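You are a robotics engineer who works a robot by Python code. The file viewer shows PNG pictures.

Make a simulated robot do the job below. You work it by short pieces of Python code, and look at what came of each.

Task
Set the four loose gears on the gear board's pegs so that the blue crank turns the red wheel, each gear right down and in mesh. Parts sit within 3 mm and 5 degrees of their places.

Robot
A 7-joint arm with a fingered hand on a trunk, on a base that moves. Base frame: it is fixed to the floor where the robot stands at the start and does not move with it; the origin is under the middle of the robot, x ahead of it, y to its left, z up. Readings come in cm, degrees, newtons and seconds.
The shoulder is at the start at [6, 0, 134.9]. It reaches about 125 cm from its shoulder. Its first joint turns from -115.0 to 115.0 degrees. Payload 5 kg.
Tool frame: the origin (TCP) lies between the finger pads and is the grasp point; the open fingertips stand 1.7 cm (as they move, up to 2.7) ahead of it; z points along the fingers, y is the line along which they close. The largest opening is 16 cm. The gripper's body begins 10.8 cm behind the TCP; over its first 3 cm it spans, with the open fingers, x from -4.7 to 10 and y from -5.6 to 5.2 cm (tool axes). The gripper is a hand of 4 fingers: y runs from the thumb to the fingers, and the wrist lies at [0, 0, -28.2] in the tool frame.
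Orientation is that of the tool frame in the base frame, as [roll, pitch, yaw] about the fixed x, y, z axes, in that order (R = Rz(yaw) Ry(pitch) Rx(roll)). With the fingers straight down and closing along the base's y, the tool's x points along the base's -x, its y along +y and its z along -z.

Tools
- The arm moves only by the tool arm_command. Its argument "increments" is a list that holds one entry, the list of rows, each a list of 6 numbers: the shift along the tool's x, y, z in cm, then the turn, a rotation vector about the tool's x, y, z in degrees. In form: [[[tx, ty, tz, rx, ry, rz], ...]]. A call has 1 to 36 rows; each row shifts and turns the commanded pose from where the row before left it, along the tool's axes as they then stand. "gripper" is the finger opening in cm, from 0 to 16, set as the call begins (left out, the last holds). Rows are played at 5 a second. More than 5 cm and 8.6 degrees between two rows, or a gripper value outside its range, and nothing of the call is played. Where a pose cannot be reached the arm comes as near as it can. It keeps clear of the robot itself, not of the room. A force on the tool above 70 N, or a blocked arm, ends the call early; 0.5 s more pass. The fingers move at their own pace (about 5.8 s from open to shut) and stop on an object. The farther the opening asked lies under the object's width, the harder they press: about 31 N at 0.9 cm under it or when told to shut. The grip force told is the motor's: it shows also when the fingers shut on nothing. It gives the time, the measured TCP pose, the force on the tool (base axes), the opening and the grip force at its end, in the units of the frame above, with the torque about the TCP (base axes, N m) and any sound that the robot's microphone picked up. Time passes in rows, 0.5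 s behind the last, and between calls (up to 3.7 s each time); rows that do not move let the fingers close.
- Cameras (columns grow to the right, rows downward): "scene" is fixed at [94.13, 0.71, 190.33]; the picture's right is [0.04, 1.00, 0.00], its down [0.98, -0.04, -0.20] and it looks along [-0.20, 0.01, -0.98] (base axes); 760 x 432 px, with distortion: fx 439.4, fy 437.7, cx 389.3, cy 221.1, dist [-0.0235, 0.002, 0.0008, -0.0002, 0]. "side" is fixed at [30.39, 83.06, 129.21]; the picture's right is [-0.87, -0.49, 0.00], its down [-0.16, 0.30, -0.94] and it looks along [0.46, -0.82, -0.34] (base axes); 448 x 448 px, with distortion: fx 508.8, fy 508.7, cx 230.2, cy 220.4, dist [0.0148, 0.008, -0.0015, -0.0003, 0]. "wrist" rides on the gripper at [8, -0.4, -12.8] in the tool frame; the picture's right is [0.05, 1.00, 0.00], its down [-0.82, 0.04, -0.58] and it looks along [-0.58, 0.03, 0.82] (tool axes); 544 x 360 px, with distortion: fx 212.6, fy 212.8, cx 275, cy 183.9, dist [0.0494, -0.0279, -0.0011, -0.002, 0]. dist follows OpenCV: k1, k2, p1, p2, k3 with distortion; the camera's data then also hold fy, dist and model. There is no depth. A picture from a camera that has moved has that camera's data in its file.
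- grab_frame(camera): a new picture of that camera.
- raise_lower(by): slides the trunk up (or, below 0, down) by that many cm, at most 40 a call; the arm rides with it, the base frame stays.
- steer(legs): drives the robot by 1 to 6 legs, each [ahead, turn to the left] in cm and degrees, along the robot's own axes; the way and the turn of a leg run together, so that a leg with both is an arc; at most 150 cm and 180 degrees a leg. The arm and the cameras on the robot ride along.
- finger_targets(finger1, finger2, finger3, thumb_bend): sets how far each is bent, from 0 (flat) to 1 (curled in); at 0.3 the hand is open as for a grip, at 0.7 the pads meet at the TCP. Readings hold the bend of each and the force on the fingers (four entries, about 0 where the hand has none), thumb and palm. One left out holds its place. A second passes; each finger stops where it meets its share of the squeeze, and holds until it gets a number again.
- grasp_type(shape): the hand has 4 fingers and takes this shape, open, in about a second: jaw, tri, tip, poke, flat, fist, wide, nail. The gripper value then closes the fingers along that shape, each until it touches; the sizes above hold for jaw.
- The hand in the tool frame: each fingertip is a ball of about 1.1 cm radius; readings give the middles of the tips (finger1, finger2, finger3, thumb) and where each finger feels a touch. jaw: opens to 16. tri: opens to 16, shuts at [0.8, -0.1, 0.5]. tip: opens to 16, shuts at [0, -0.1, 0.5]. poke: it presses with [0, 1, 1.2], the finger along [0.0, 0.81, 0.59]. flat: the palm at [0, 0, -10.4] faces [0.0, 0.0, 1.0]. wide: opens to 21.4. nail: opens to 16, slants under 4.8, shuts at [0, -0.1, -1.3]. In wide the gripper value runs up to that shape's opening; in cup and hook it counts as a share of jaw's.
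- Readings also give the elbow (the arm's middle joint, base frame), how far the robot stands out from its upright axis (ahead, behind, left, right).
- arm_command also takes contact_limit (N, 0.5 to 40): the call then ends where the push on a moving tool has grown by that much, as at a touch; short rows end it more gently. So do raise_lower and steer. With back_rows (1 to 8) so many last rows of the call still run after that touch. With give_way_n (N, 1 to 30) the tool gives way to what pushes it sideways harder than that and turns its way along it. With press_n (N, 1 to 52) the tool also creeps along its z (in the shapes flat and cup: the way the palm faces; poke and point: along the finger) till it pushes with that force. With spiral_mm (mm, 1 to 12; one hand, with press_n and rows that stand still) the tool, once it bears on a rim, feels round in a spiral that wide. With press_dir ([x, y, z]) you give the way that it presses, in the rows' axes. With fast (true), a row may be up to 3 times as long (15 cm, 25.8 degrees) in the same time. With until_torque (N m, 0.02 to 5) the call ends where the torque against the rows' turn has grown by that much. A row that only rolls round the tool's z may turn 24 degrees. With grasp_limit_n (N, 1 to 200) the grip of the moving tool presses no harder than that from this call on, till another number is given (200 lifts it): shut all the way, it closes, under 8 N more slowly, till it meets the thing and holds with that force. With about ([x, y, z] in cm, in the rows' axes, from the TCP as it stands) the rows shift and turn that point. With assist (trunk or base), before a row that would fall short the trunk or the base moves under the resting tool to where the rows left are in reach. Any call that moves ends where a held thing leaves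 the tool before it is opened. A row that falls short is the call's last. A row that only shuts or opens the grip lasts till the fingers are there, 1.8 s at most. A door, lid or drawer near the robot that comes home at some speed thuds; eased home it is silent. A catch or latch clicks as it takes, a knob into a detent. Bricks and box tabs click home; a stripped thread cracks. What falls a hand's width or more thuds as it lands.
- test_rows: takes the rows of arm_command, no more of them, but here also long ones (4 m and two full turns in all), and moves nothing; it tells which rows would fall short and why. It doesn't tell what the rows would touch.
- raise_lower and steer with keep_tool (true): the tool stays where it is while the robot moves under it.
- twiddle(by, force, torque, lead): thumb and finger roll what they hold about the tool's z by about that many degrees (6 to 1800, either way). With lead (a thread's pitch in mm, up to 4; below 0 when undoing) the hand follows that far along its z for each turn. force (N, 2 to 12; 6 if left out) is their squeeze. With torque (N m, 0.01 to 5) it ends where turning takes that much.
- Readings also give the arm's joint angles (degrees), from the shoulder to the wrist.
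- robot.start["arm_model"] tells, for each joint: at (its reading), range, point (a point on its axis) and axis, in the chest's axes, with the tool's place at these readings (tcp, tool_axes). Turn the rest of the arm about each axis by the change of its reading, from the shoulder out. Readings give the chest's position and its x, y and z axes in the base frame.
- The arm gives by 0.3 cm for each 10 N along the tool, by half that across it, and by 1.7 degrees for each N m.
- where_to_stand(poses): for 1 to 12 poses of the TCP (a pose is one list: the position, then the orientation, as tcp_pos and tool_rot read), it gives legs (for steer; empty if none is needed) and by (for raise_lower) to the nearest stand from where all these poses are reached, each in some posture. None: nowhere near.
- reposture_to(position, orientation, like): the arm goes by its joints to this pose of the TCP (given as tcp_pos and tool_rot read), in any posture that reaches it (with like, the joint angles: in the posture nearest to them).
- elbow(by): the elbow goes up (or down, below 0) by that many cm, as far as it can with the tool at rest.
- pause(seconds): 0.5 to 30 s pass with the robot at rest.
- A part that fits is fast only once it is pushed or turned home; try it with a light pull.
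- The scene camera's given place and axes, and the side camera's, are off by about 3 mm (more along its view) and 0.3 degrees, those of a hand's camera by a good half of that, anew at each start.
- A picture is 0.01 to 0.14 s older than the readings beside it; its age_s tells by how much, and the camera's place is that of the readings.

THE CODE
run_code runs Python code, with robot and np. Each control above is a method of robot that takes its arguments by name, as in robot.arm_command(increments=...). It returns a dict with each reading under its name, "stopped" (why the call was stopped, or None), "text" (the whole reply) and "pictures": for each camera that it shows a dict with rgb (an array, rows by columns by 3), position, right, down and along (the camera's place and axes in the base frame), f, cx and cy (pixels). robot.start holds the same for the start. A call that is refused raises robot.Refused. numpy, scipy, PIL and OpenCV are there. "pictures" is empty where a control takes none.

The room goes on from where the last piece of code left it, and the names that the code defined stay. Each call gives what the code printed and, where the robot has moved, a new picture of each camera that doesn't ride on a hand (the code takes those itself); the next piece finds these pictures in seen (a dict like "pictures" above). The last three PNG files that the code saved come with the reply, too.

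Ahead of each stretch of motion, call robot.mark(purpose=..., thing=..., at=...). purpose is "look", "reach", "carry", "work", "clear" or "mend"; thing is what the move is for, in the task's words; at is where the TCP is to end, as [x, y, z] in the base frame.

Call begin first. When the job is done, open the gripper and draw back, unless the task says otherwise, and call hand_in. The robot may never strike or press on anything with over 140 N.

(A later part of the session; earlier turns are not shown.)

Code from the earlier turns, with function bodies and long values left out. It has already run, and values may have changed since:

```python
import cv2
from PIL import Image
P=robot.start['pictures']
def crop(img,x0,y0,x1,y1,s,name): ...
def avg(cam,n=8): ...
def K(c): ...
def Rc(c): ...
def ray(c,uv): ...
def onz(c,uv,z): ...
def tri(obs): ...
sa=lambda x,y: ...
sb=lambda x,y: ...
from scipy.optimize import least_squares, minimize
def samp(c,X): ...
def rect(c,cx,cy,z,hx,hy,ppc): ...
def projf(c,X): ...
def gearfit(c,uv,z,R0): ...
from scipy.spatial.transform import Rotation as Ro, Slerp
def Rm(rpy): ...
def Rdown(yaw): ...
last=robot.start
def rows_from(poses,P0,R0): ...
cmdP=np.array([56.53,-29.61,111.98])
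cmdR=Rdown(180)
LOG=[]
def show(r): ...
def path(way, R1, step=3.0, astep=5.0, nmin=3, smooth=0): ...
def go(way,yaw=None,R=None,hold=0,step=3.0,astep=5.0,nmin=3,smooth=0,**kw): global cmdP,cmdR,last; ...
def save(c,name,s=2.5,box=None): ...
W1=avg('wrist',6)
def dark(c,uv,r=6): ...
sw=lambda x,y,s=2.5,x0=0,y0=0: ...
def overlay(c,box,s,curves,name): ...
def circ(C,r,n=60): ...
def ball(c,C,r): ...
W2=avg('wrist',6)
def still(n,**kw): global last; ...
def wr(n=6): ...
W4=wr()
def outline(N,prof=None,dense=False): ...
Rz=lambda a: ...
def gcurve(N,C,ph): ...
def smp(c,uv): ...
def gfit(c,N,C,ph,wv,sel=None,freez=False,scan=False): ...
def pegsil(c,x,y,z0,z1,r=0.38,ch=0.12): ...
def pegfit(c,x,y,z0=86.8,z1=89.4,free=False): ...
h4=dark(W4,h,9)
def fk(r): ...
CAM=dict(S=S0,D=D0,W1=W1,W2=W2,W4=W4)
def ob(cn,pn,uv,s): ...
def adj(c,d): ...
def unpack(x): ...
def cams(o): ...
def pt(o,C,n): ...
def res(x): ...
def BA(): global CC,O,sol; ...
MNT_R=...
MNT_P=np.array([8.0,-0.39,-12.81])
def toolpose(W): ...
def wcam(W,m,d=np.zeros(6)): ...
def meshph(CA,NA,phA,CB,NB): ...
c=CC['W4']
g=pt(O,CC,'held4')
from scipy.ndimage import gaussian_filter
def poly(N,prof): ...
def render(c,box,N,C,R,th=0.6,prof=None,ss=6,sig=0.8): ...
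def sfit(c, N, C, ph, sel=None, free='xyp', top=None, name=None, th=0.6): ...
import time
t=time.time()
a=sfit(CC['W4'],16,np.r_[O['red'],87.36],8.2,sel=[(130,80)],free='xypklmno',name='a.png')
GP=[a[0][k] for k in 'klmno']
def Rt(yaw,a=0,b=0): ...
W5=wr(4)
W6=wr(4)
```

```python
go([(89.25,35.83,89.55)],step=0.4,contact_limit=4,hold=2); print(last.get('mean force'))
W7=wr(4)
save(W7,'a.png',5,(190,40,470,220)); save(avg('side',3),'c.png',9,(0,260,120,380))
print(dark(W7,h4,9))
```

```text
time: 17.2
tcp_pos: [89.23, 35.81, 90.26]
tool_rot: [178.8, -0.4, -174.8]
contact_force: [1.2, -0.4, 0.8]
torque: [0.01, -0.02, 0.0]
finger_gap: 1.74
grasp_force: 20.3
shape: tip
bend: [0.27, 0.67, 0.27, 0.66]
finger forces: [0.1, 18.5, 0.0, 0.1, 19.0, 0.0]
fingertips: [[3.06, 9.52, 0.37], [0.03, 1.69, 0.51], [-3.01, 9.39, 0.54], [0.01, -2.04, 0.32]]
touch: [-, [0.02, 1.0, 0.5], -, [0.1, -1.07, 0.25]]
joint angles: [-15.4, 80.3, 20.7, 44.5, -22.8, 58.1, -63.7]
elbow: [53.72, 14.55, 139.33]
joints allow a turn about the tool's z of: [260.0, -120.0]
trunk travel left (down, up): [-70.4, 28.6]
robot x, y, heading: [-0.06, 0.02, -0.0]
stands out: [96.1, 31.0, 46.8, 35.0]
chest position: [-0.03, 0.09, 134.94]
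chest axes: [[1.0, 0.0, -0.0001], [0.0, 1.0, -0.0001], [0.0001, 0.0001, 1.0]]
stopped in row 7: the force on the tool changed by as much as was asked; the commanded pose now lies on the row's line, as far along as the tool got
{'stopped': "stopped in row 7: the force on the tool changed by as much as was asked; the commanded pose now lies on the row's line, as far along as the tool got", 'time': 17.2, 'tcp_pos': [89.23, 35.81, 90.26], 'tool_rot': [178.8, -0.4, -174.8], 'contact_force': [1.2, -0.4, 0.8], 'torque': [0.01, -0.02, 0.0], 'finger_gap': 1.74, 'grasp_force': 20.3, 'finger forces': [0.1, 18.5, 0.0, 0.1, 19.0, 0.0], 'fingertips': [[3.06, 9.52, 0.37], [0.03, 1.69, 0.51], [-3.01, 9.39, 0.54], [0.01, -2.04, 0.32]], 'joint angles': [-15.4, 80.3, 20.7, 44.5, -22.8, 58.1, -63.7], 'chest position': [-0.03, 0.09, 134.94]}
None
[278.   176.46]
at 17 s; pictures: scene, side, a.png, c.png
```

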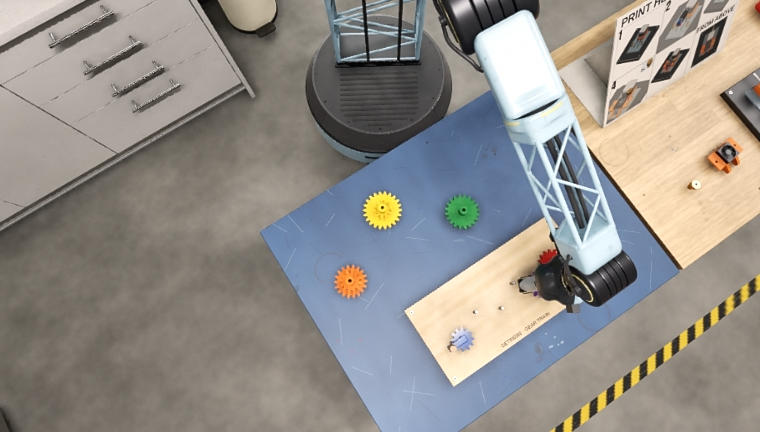

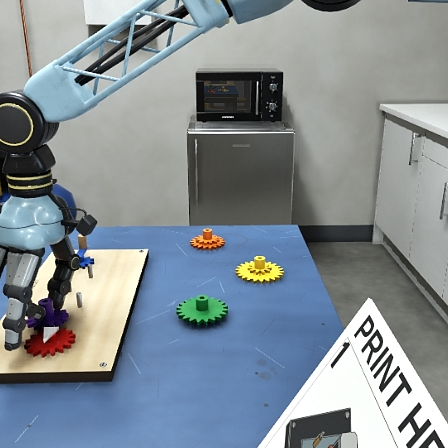

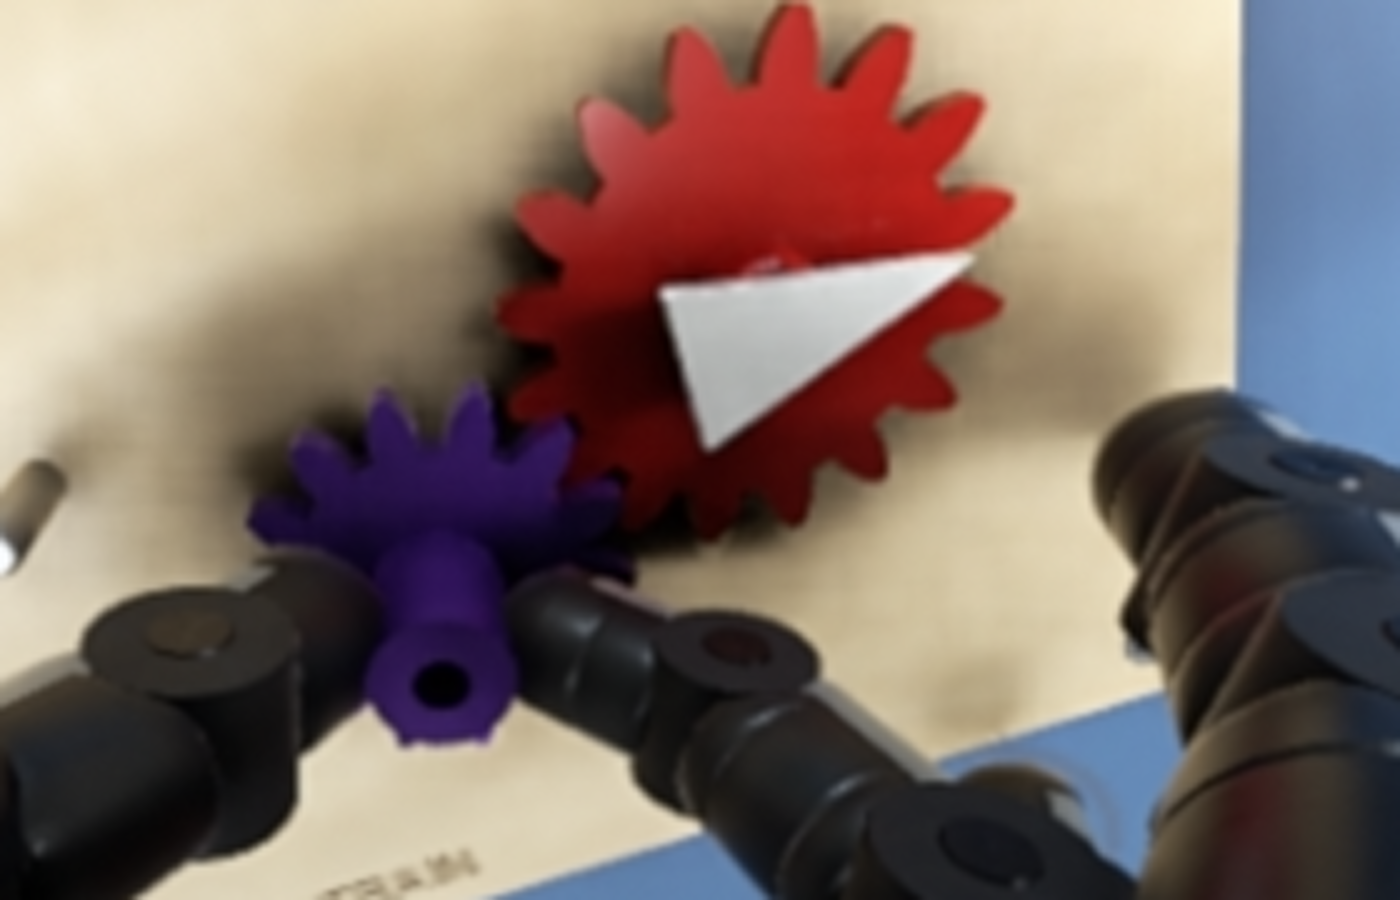

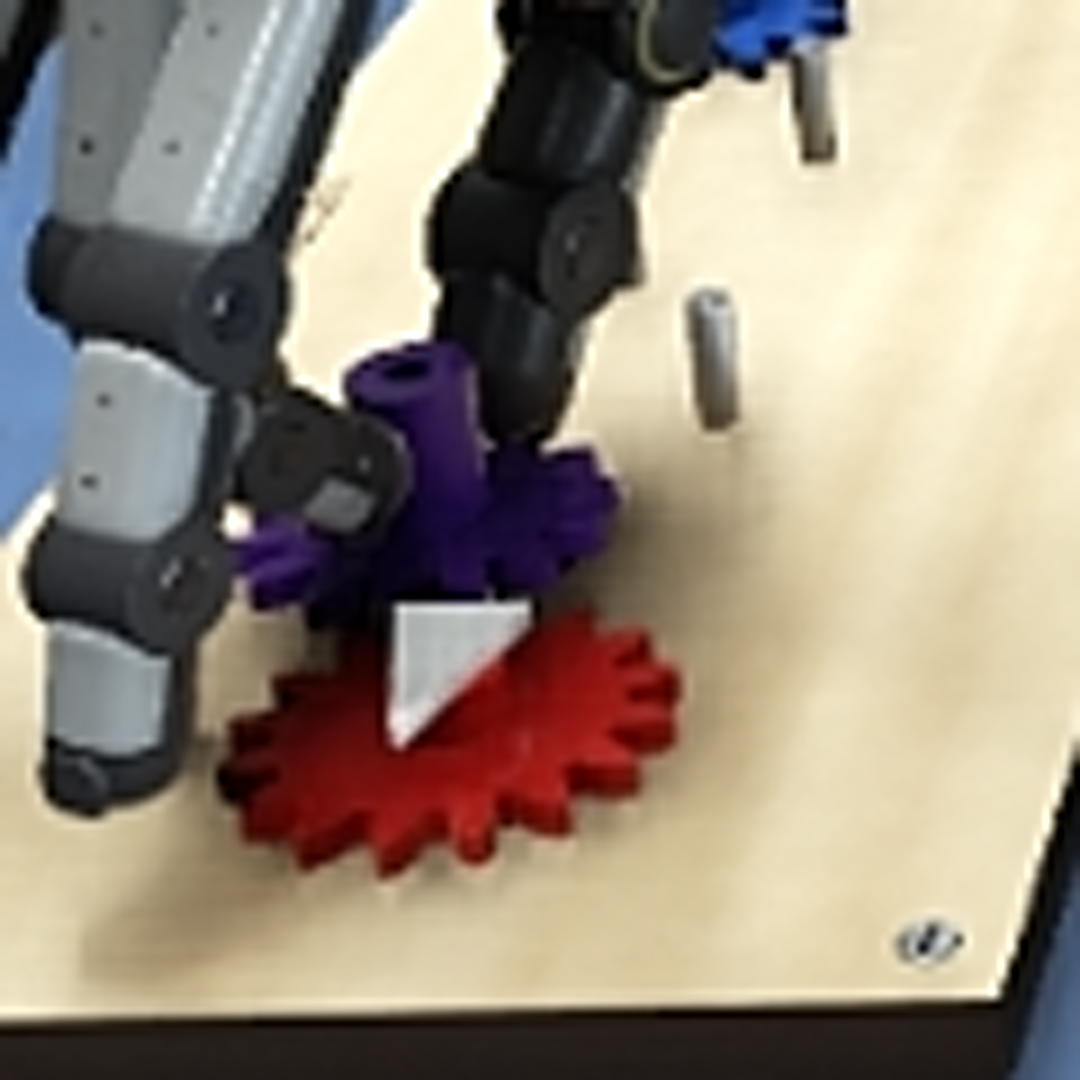

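```python
def gam(c,g=0.55):
    d=dict(c); d['rgb']=255*(c['rgb']/255.)**g; d.pop('sp',None); return d
for W in (W5,W6,W7):
    c=wcam(W,O['M']); p,R=c['tool']; g=onz(c,dark(W,h4,9),p[2]+0.5)
    a=sfit(c,16,np.r_[O['red'],87.36],8.3,sel=[(130,290),(0,80)],free='xyzp')[0]
    b=sfit(c,14,g-[0,0,2.9],24.5,sel=[(160,260)],free='xyp',top=g)[0]
    b2=sfit(c,14,g-[0,0,2.9],24.5,sel=[(120,260)],free='xyp',top=g)[0]
    print(g,a,b,b2,meshph([a['x'],a['y']],16,a['p'],[b['x'],b['y']],14),sep='\n ')
def pc(N,d,dz=0):
    p=poly(N,GP)@Rz(d['p']).T+[d['x'],d['y'],d['z']+dz]; return np.r_[p,p[:1]]
overlay(gam(c),(230,95,340,195),12,[(pc(16,a),(255,255,0)),(pc(14,b,-.55),(0,255,0))],'a.png')
save(gam(c),'b.png',12,(230,95,340,195))
```

```text
[89.43 35.9  93.48]
 {'x': 84.839, 'y': 39.545, 'z': 87.507, 'p': 8.21, 'a': 0.0, 'b': 0.0}
 {'x': 89.466, 'y': 35.883, 'z': 90.581, 'p': 24.85, 'a': -0.25, 'b': -0.785}
 {'x': 89.451, 'y': 35.894, 'z': 90.581, 'p': 24.952, 'a': -0.027, 'b': -0.496}
 24.132381677602304
[89.44 35.83 91.68]
 {'x': 84.781, 'y': 39.524, 'z': 87.475, 'p': 8.23, 'a': 0.0, 'b': 0.0}
 {'x': 89.478, 'y': 35.816, 'z': 88.784, 'p': 25.004, 'a': -0.286, 'b': -0.767}
 {'x': 89.488, 'y': 35.841, 'z': 88.784, 'p': 24.731, 'a': 0.212, 'b': -0.968}
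 24.260764340208105
[89.44 35.82 90.74]
 {'x': 84.766, 'y': 39.557, 'z': 87.562, 'p': 8.451, 'a': 0.0, 'b': 0.0}
 {'x': 89.317, 'y': 35.824, 'z': 87.837, 'p': 23.515, 'a': 0.092, 'b': 2.42}
 {'x': 89.384, 'y': 35.846, 'z': 87.837, 'p': 22.941, 'a': 0.525, 'b': 1.094}
 21.711783309013363
at 17 s; pictures: a.png, b.png
```

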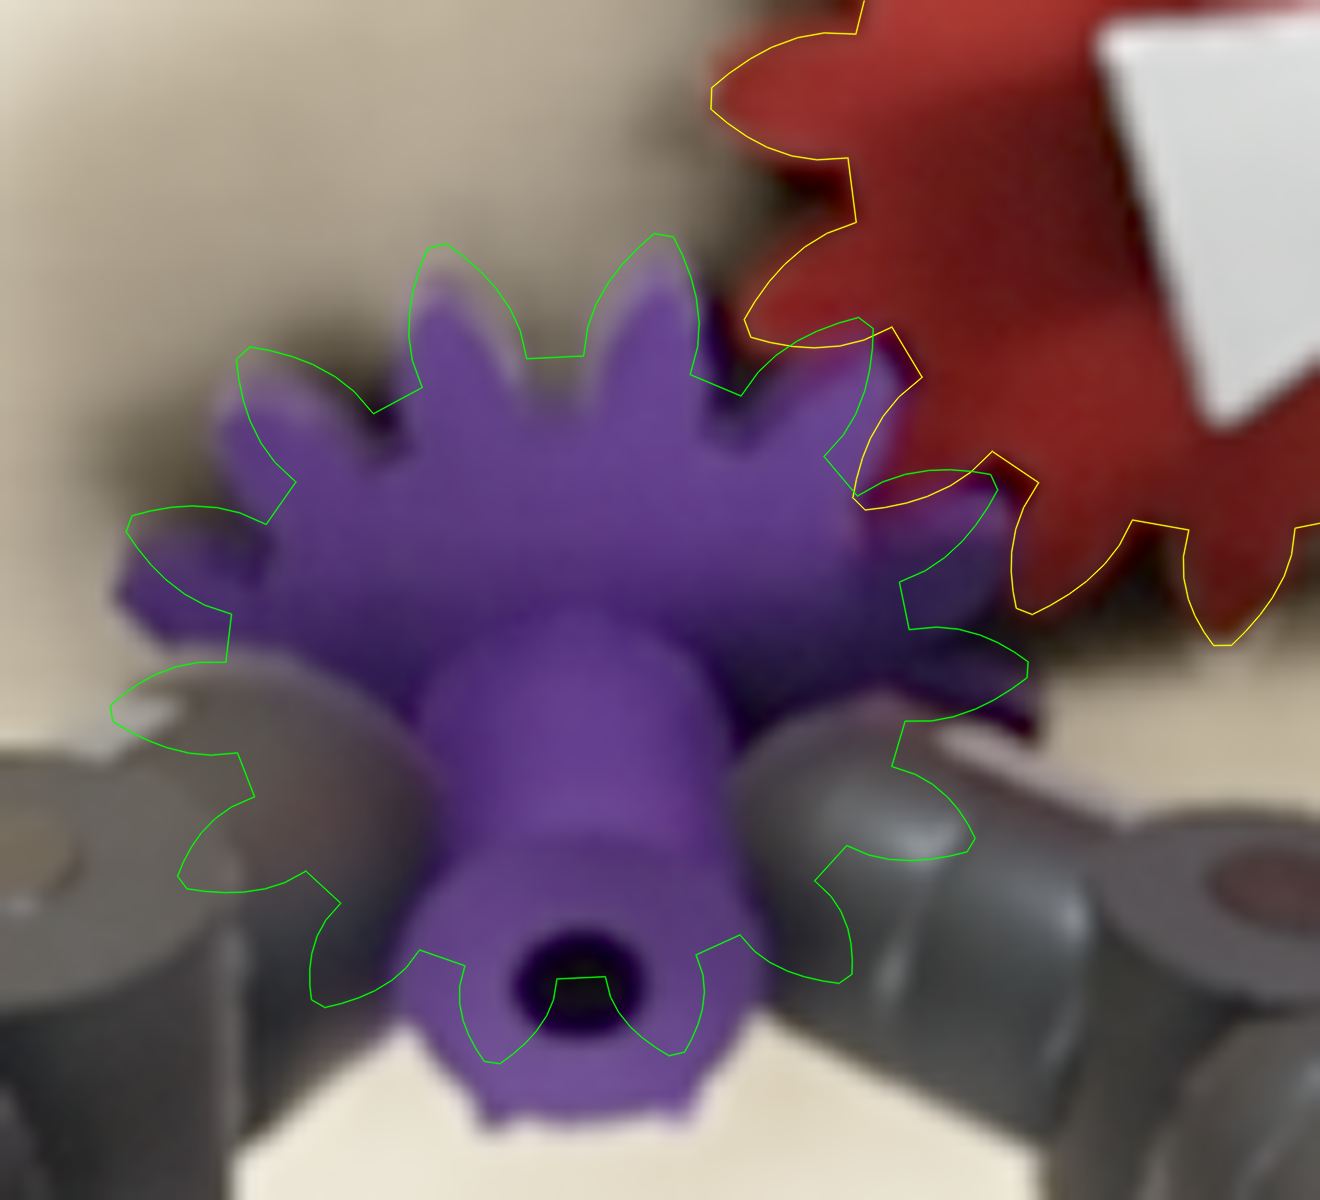

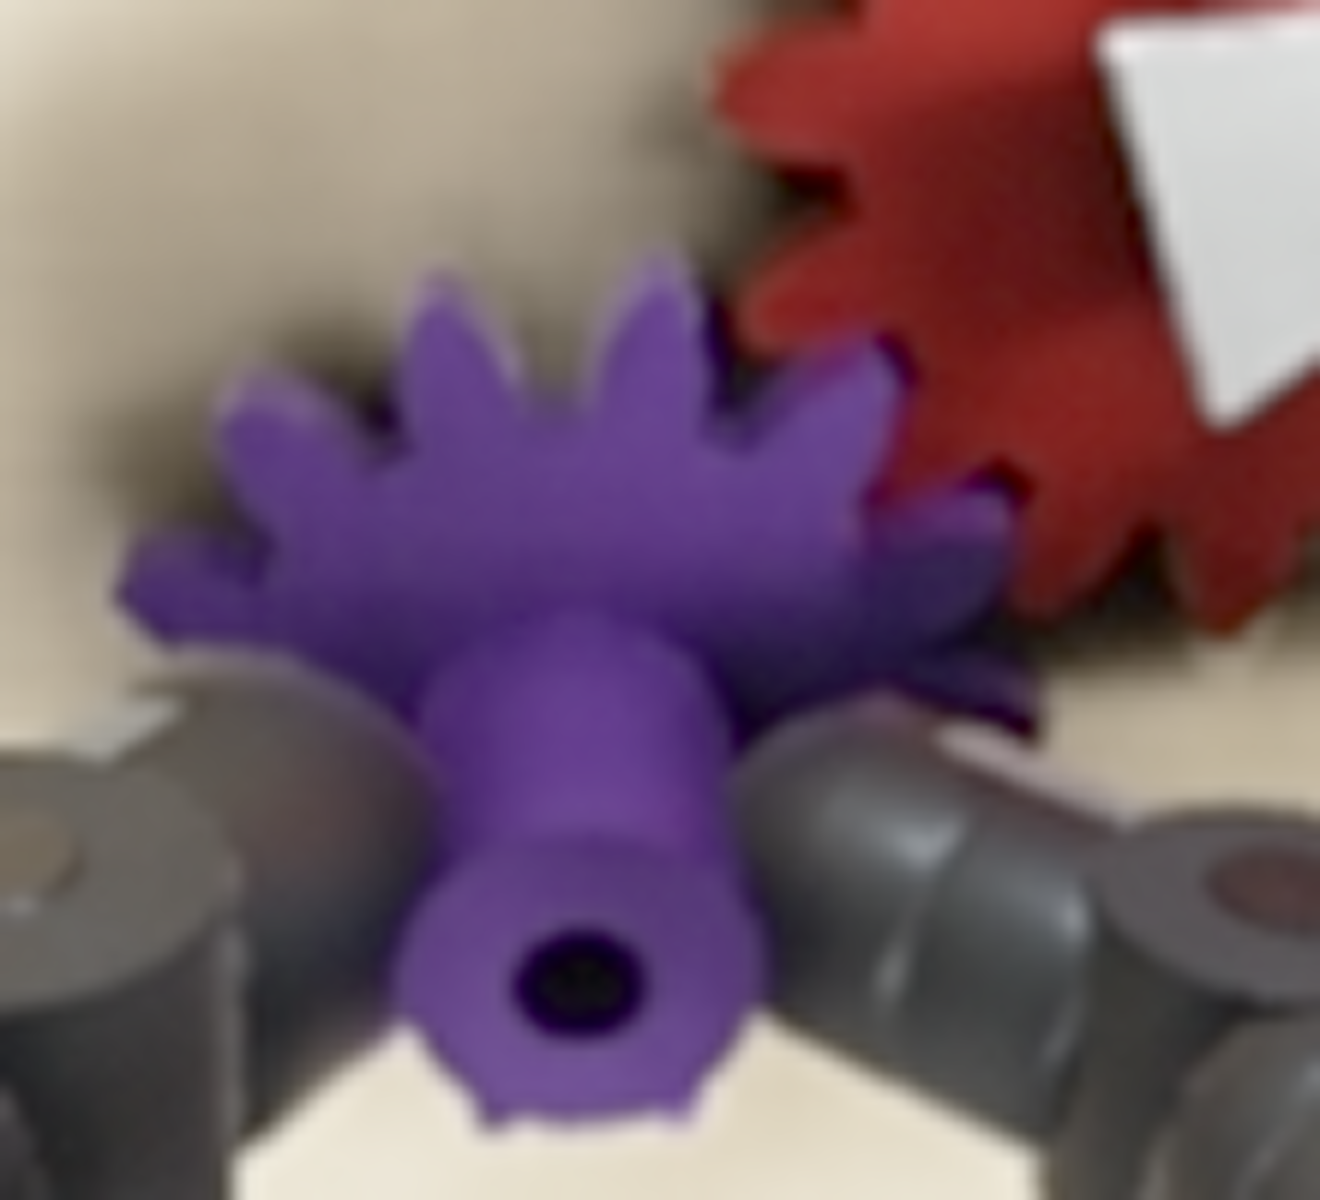

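```python
def raw(rows,**kw):
    global last,cmdP,cmdR
    last=robot.arm_command(increments=[[list(map(float,r)) for r in rows]],**kw)
    for r in rows:
        cmdP=cmdP+cmdR@np.array(r[:3]); cmdR=cmdR@Ro.from_rotvec(r[3:],degrees=True).as_matrix()
    if 'press_n' in kw or last['stopped']: cmdP[2]=last['tcp_pos'][2]
    LOG.append((cmdP.copy(),cmdR.copy(),{k:v for k,v in last.items() if k!='pictures'}))
    show(last); print(last.get('mean force'),last['text'].splitlines()[-2:]); return last
cmdP[:2]=(89.25,35.83)
robot.mark(purpose='work',thing='purple gear',at=[89.29,35.81,89.8])
d=cmdR.T@np.array([0.05,-0.02,0])/2
raw([[*d,0,0,0.5]]*2+[[0,0,0,0,0,0.5]]*3+[[0]*6]*3,press_n=2.5)
W8=wr(4)
save(gam(W8),'a.png',6,(220,35,420,200)); save(avg('side',3),'c.png',9,(0,260,120,380))
print(dark(W8,h4,9))
```

```text
{'stopped': None, 'time': 19.2, 'tcp_pos': [89.16, 35.81, 89.71], 'tool_rot': [178.9, -0.6, -177.0], 'contact_force': [2.1, -0.7, -0.1], 'torque': [0.03, -0.02, -0.04], 'finger_gap': 1.74, 'grasp_force': 20.0, 'finger forces': [0.0, 18.2, 0.0, 0.0, 18.8, 0.0], 'fingertips': [[3.06, 9.52, 0.37], [0.03, 1.69, 0.51], [-3.01, 9.39, 0.54], [0.01, -2.04, 0.32]], 'joint angles': [-15.6, 80.7, 20.2, 44.2, -22.4, 57.9, -61.6], 'chest position': [-0.03, 0.09, 134.95]}
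[0.49, -0.45, -0.11] ['chest position: [-0.03, 0.09, 134.95]', 'chest axes: [[1.0, -0.0001, -0.0002], [0.0001, 1.0, -0.0001], [0.0002, 0.0001, 1.0]]']
[278.02 176.37]
at 19 s; pictures: scene, side, a.png, c.png
```

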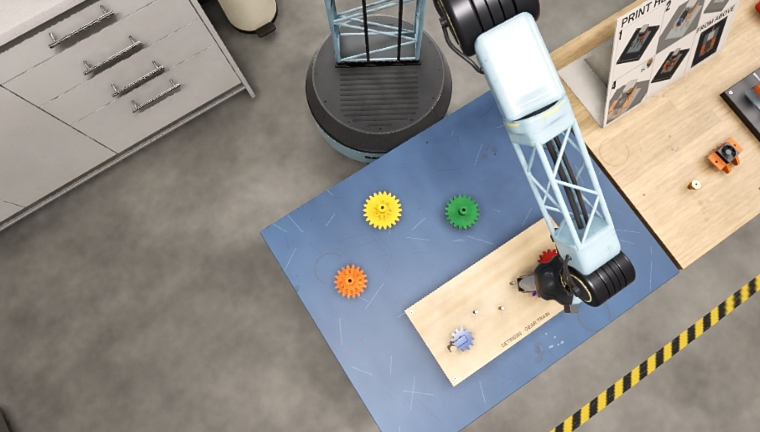

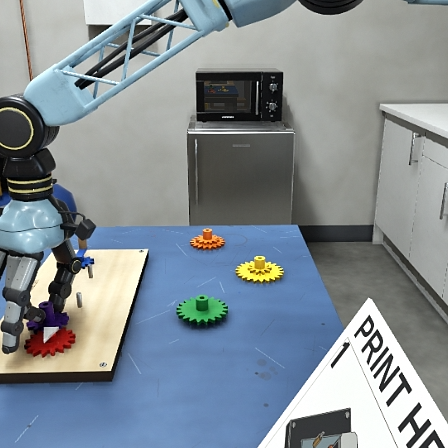

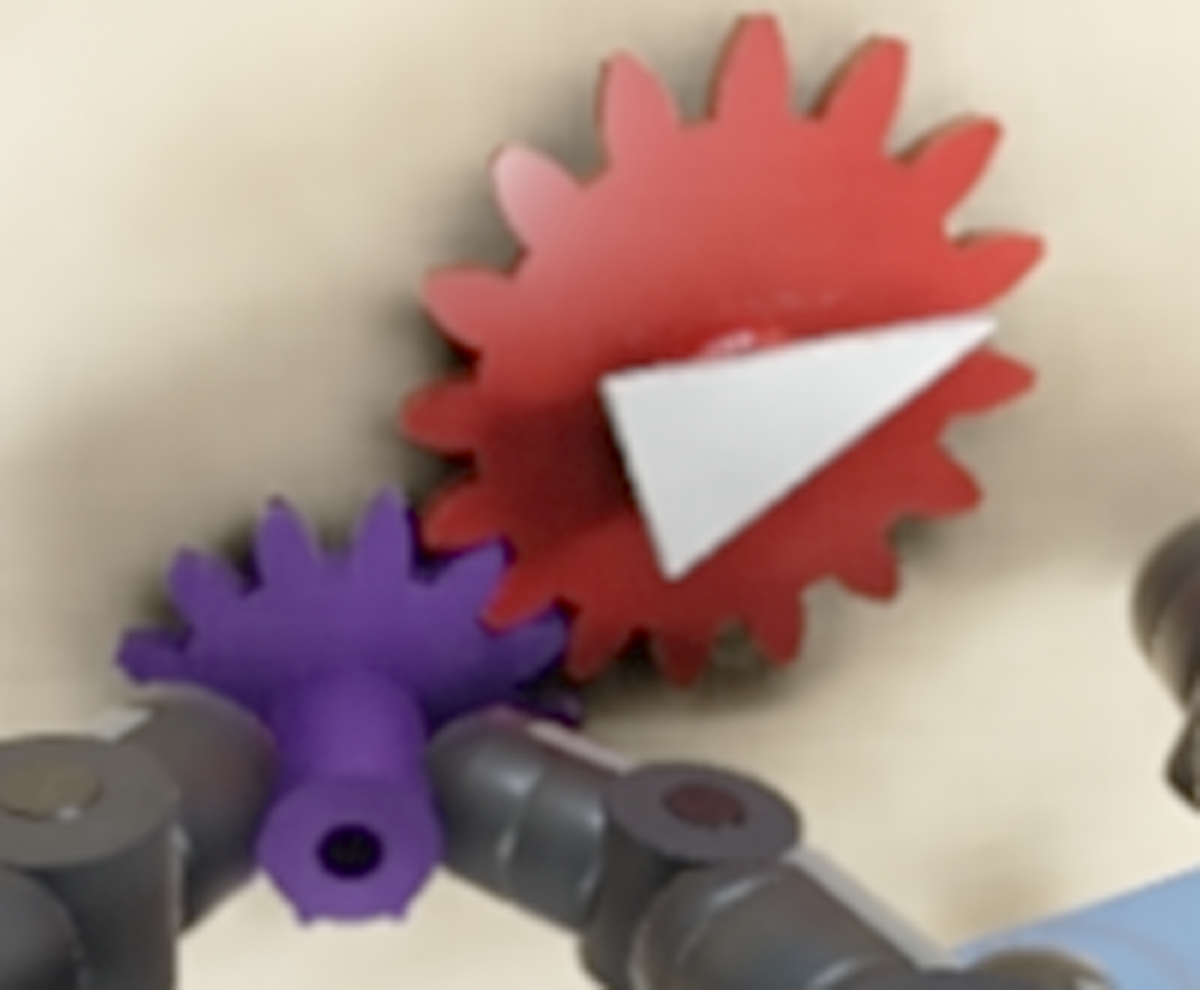

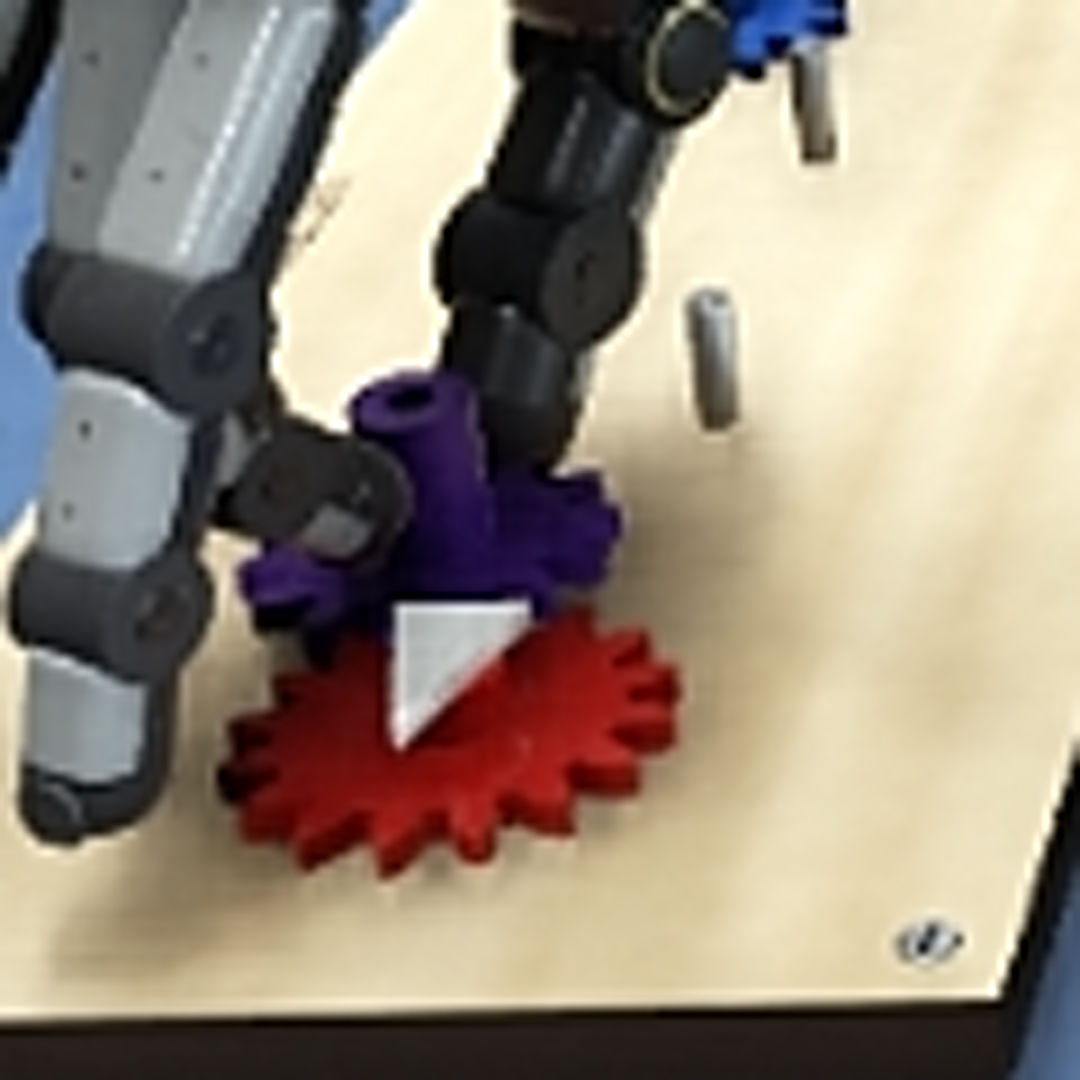

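```python
raw([[0]*6]*3,press_n=5)
W9=wr(6)
c=wcam(W9,O['M']); p,R=c['tool']; g=onz(c,dark(W9,h4,9),p[2]+0.5)
a=sfit(c,16,np.r_[O['red'],87.36],8.3,sel=[(130,290),(0,80)],free='xyzp')[0];print(g,a)
for sel in [(120,260),(165,260)]: print(sfit(c,14,g-[0,0,2.9],22,sel=[sel],free='p'),sfit(c,14,g-[0,0,2.9],22,sel=[sel],free='xyp'))
c1=CC['W1']
ol=sfit(c1,18,np.r_[O['ora'],85.55],10,sel=[(100,290)],free='xyp');print(ol)
for ph in (0,10,20): print('ora up',sfit(c1,12,np.r_[O['ora'],86.3],ph,sel=[(100,290)],free='p'))
for ph in (0,12,24): print('yel up',sfit(c1,10,np.r_[70.1,-.1,86.3],ph,sel=[(320,60)],free='p'))
Image.fromarray(np.hstack([rect(c1,*O['ora'],86.3,5,5,70),rect(c1,*O['yel'],86.3,5,5,70)])).save('a.png')
Image.fromarray(rect(gam(c),87.5,37.5,87.36,6,6,100)).save('b.png')
```

```text
{'stopped': None, 'time': 19.9, 'tcp_pos': [89.2, 35.89, 89.61], 'tool_rot': [178.9, -0.4, -177.1], 'contact_force': [-2.0, -1.2, 5.5], 'torque': [-0.01, -0.01, 0.0], 'finger_gap': 1.74, 'grasp_force': 19.9, 'finger forces': [0.1, 18.6, 0.0, 0.1, 20.0, 0.0], 'fingertips': [[3.06, 9.52, 0.37], [0.03, 1.69, 0.51], [-3.01, 9.39, 0.54], [0.0, -1.88, 0.37]], 'joint angles': [-15.7, 81.0, 20.3, 43.7, -22.4, 58.0, -61.7], 'chest position': [0.08, -0.03, 134.96]}
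[0.02, -0.54, 3.06] ['chest position: [0.08, -0.03, 134.96]', 'chest axes: [[1.0, 0.0, 0.0003], [0.0, 1.0, 0.0], [-0.0003, 0.0, 1.0]]']
[89.45 35.81 90.14] {'x': 84.747, 'y': 39.521, 'z': 87.571, 'p': 8.861, 'a': 0.0, 'b': 0.0}
({'x': 89.454, 'y': 35.807, 'z': 87.238, 'p': 20.913, 'a': 0.0, 'b': 0.0}, 0.851) ({'x': 89.467, 'y': 35.841, 'z': 87.238, 'p': 21.571, 'a': 0.0, 'b': 0.0}, 0.849)
({'x': 89.454, 'y': 35.807, 'z': 87.238, 'p': 22.035, 'a': 0.0, 'b': 0.0}, 0.912) ({'x': 89.335, 'y': 35.852, 'z': 87.238, 'p': 23.603, 'a': 0.0, 'b': 0.0}, 0.893)
({'x': 87.194, 'y': -8.198, 'z': 85.55, 'p': 9.922, 'a': 0.0, 'b': 0.0}, 0.505)
ora up ({'x': 87.157, 'y': -8.081, 'z': 86.3, 'p': 6.567, 'a': 0.0, 'b': 0.0}, 1.822)
ora up ({'x': 87.157, 'y': -8.081, 'z': 86.3, 'p': 6.597, 'a': 0.0, 'b': 0.0}, 1.822)
ora up ({'x': 87.157, 'y': -8.081, 'z': 86.3, 'p': 21.219, 'a': 0.0, 'b': 0.0}, 0.683)
yel up ({'x': 70.1, 'y': -0.1, 'z': 86.3, 'p': -5.156, 'a': 0.0, 'b': 0.0}, 0.306)
yel up ({'x': 70.1, 'y': -0.1, 'z': 86.3, 'p': 11.484, 'a': 0.0, 'b': 0.0}, 0.738)
yel up ({'x': 70.1, 'y': -0.1, 'z': 86.3, 'p': 30.844, 'a': 0.0, 'b': 0.0}, 0.306)
at 20 s; pictures: scene, side, a.png, b.png
```

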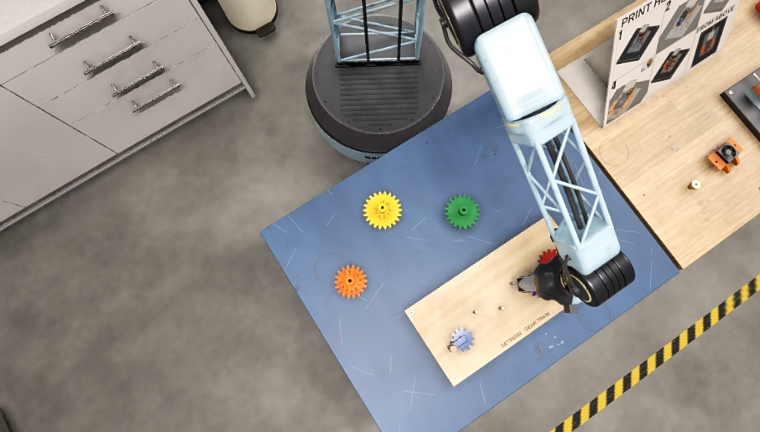

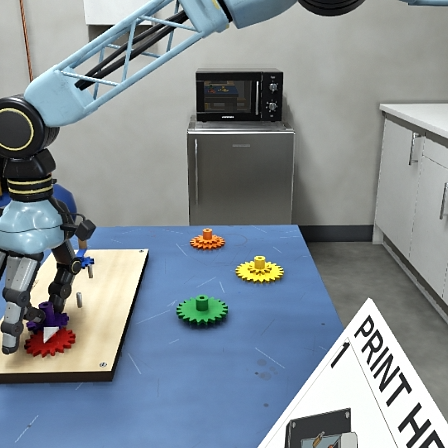

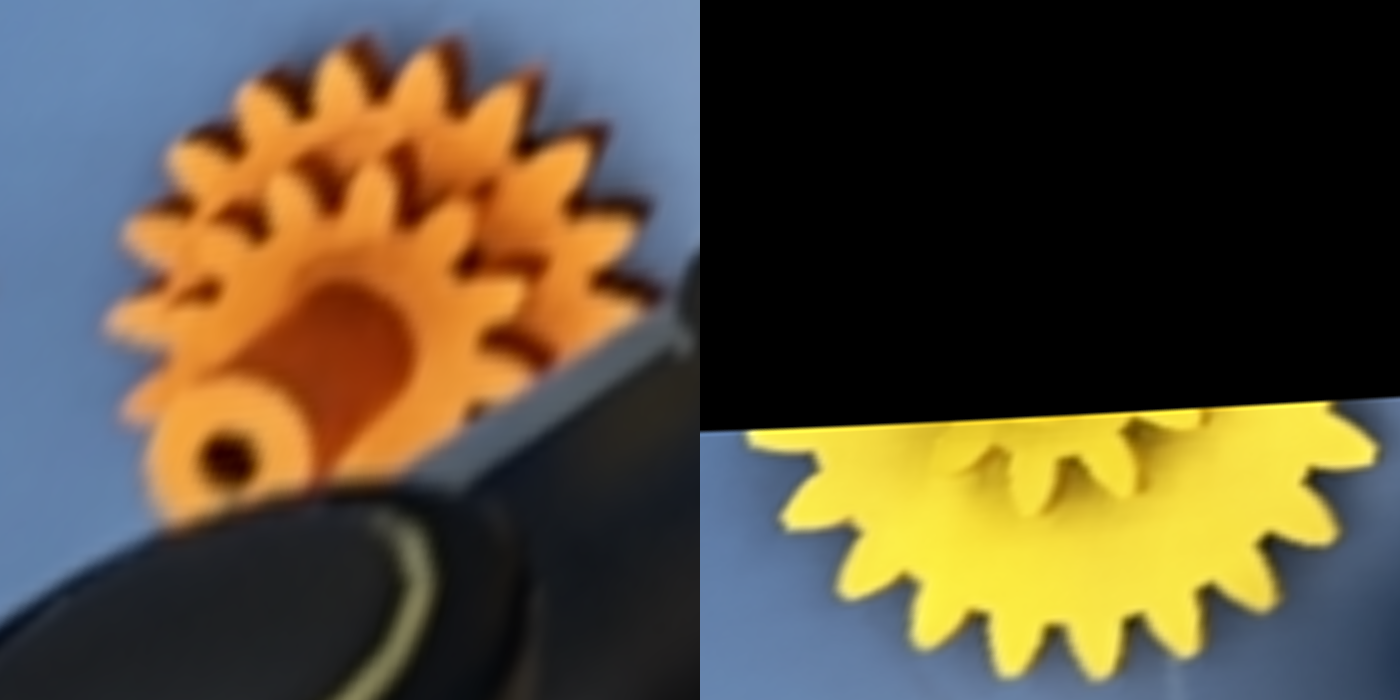

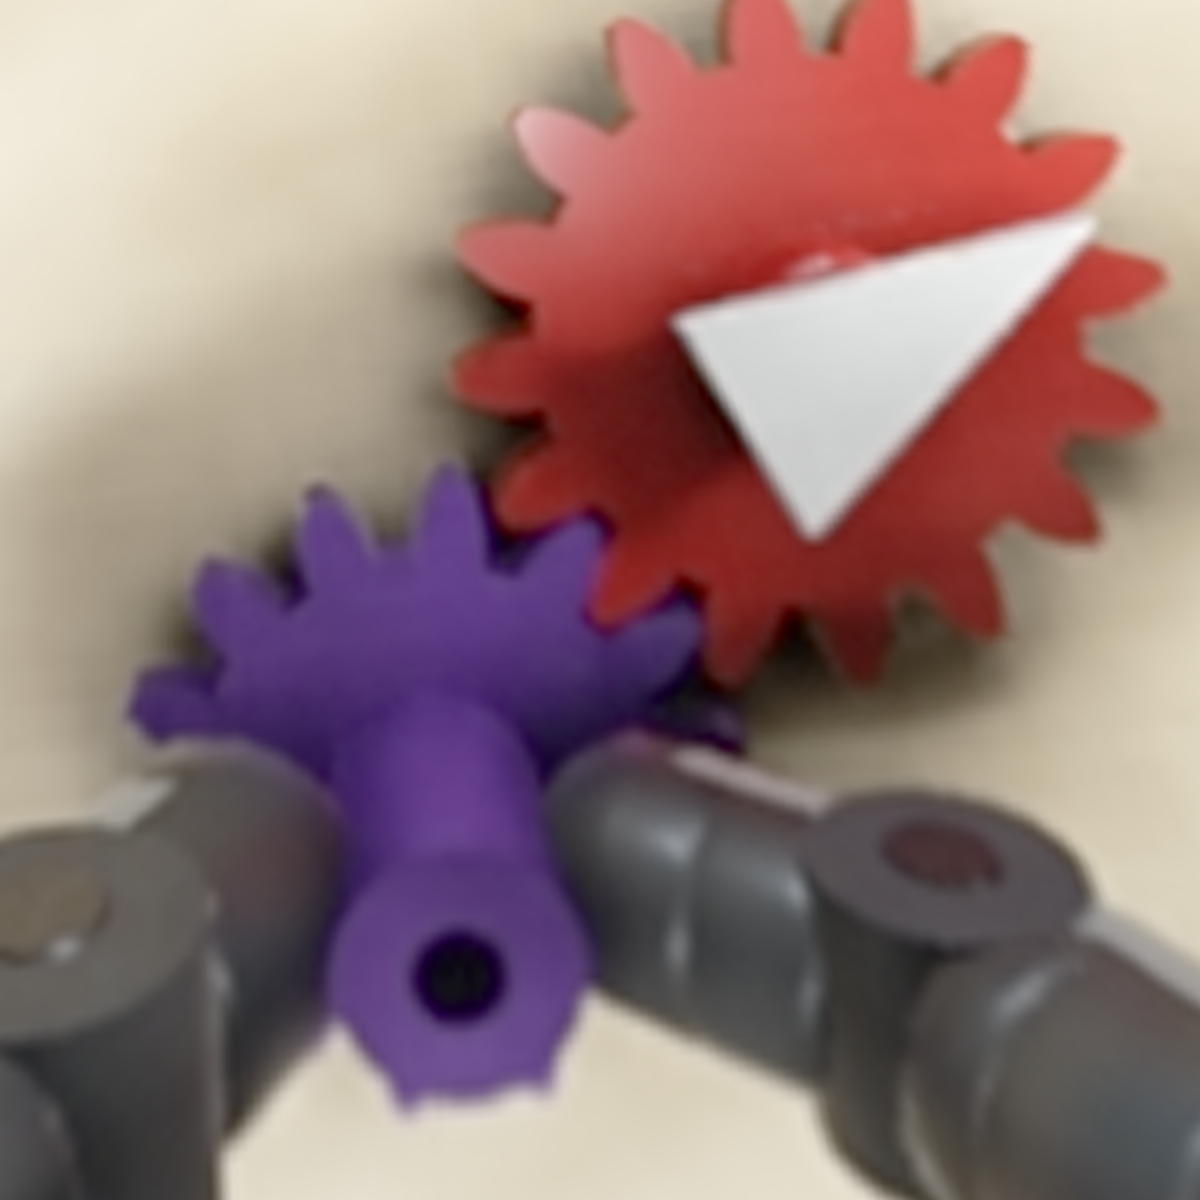

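```python
def sync():
    # the commanded pose, read back from a dry run
    global cmdP
    import re,ast
    ft=np.array(last['fingertips']); est=[]
    for k in range(5):
        d=np.ones(3)*0.02*k
        t=robot.test_rows(increments=[[list(map(float,cmdR.T@d))+[0,0,0]]])['text']
        X=np.array(ast.literal_eval(t[t.index('[['):].strip().splitlines()[0])); est.append((X-ft@cmdR.T).mean(0)-d)
    print('sync',cmdP,'->',np.mean(est,0)); cmdP=np.mean(est,0)
sync()
robot.mark(purpose='clear',thing='purple gear',at=[89.25,35.83,95.5])
still(1,gripper=4.2)
assert last['finger_gap']>3
sync()
robot.mark(purpose='reach',thing='orange gear',at=[87.1,-8.1,88.15])
go([(cmdP[0],cmdP[1],97),(87.1,-8.1,97),(87.1,-8.1,92.5)],yaw=145,step=4,smooth=3,hold=2)
W10=wr(); S10=avg('scene',6); D10=avg('side',6); save(W10,'a.png')
save(S10,'b.png',9,(430,235,590,370)); save(D10,'c.png',9,(0,260,120,380))
```

```text
sync [89.3  35.81 89.61] -> [89.25 35.8  89.37]
{'stopped': None, 'time': 22.4, 'tcp_pos': [89.21, 35.91, 89.62], 'tool_rot': [178.9, -0.5, -177.1], 'contact_force': [0.9, 0.5, 0.1], 'torque': [-0.02, 0.01, 0.02], 'finger_gap': 4.12, 'grasp_force': 0.1, 'finger forces': [0.0, 0.1, 0.0, 0.1, 0.1, 0.0], 'fingertips': [[3.04, 12.52, -1.5], [0.02, 3.05, 0.63], [-2.97, 12.36, -1.37], [0.02, -3.25, 0.46]], 'joint angles': [-15.7, 81.0, 20.3, 43.8, -22.4, 58.0, -61.7], 'chest position': [0.13, 0.0, 134.95]}
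sync [89.25 35.8  89.37] -> [89.25 35.81 89.38]
{'stopped': None, 'time': 26.9, 'tcp_pos': [87.05, -8.06, 92.58], 'tool_rot': [-179.8, 0.0, 145.1], 'contact_force': [-0.5, -0.4, 0.6], 'torque': [0.01, 0.01, 0.01], 'finger_gap': 4.12, 'grasp_force': 0.1, 'finger forces': [0.0, 0.0, 0.0, 0.0, 0.1, 0.0], 'fingertips': [[3.04, 12.52, -1.5], [0.02, 3.05, 0.63], [-2.98, 12.29, -1.29], [0.02, -3.25, 0.46]], 'joint angles': [12.2, 66.1, 11.4, 71.9, -15.3, 43.6, -51.3], 'chest position': [0.12, -0.02, 134.95]}
at 27 s; pictures: scene, side, a.png, b.png, c.png
```

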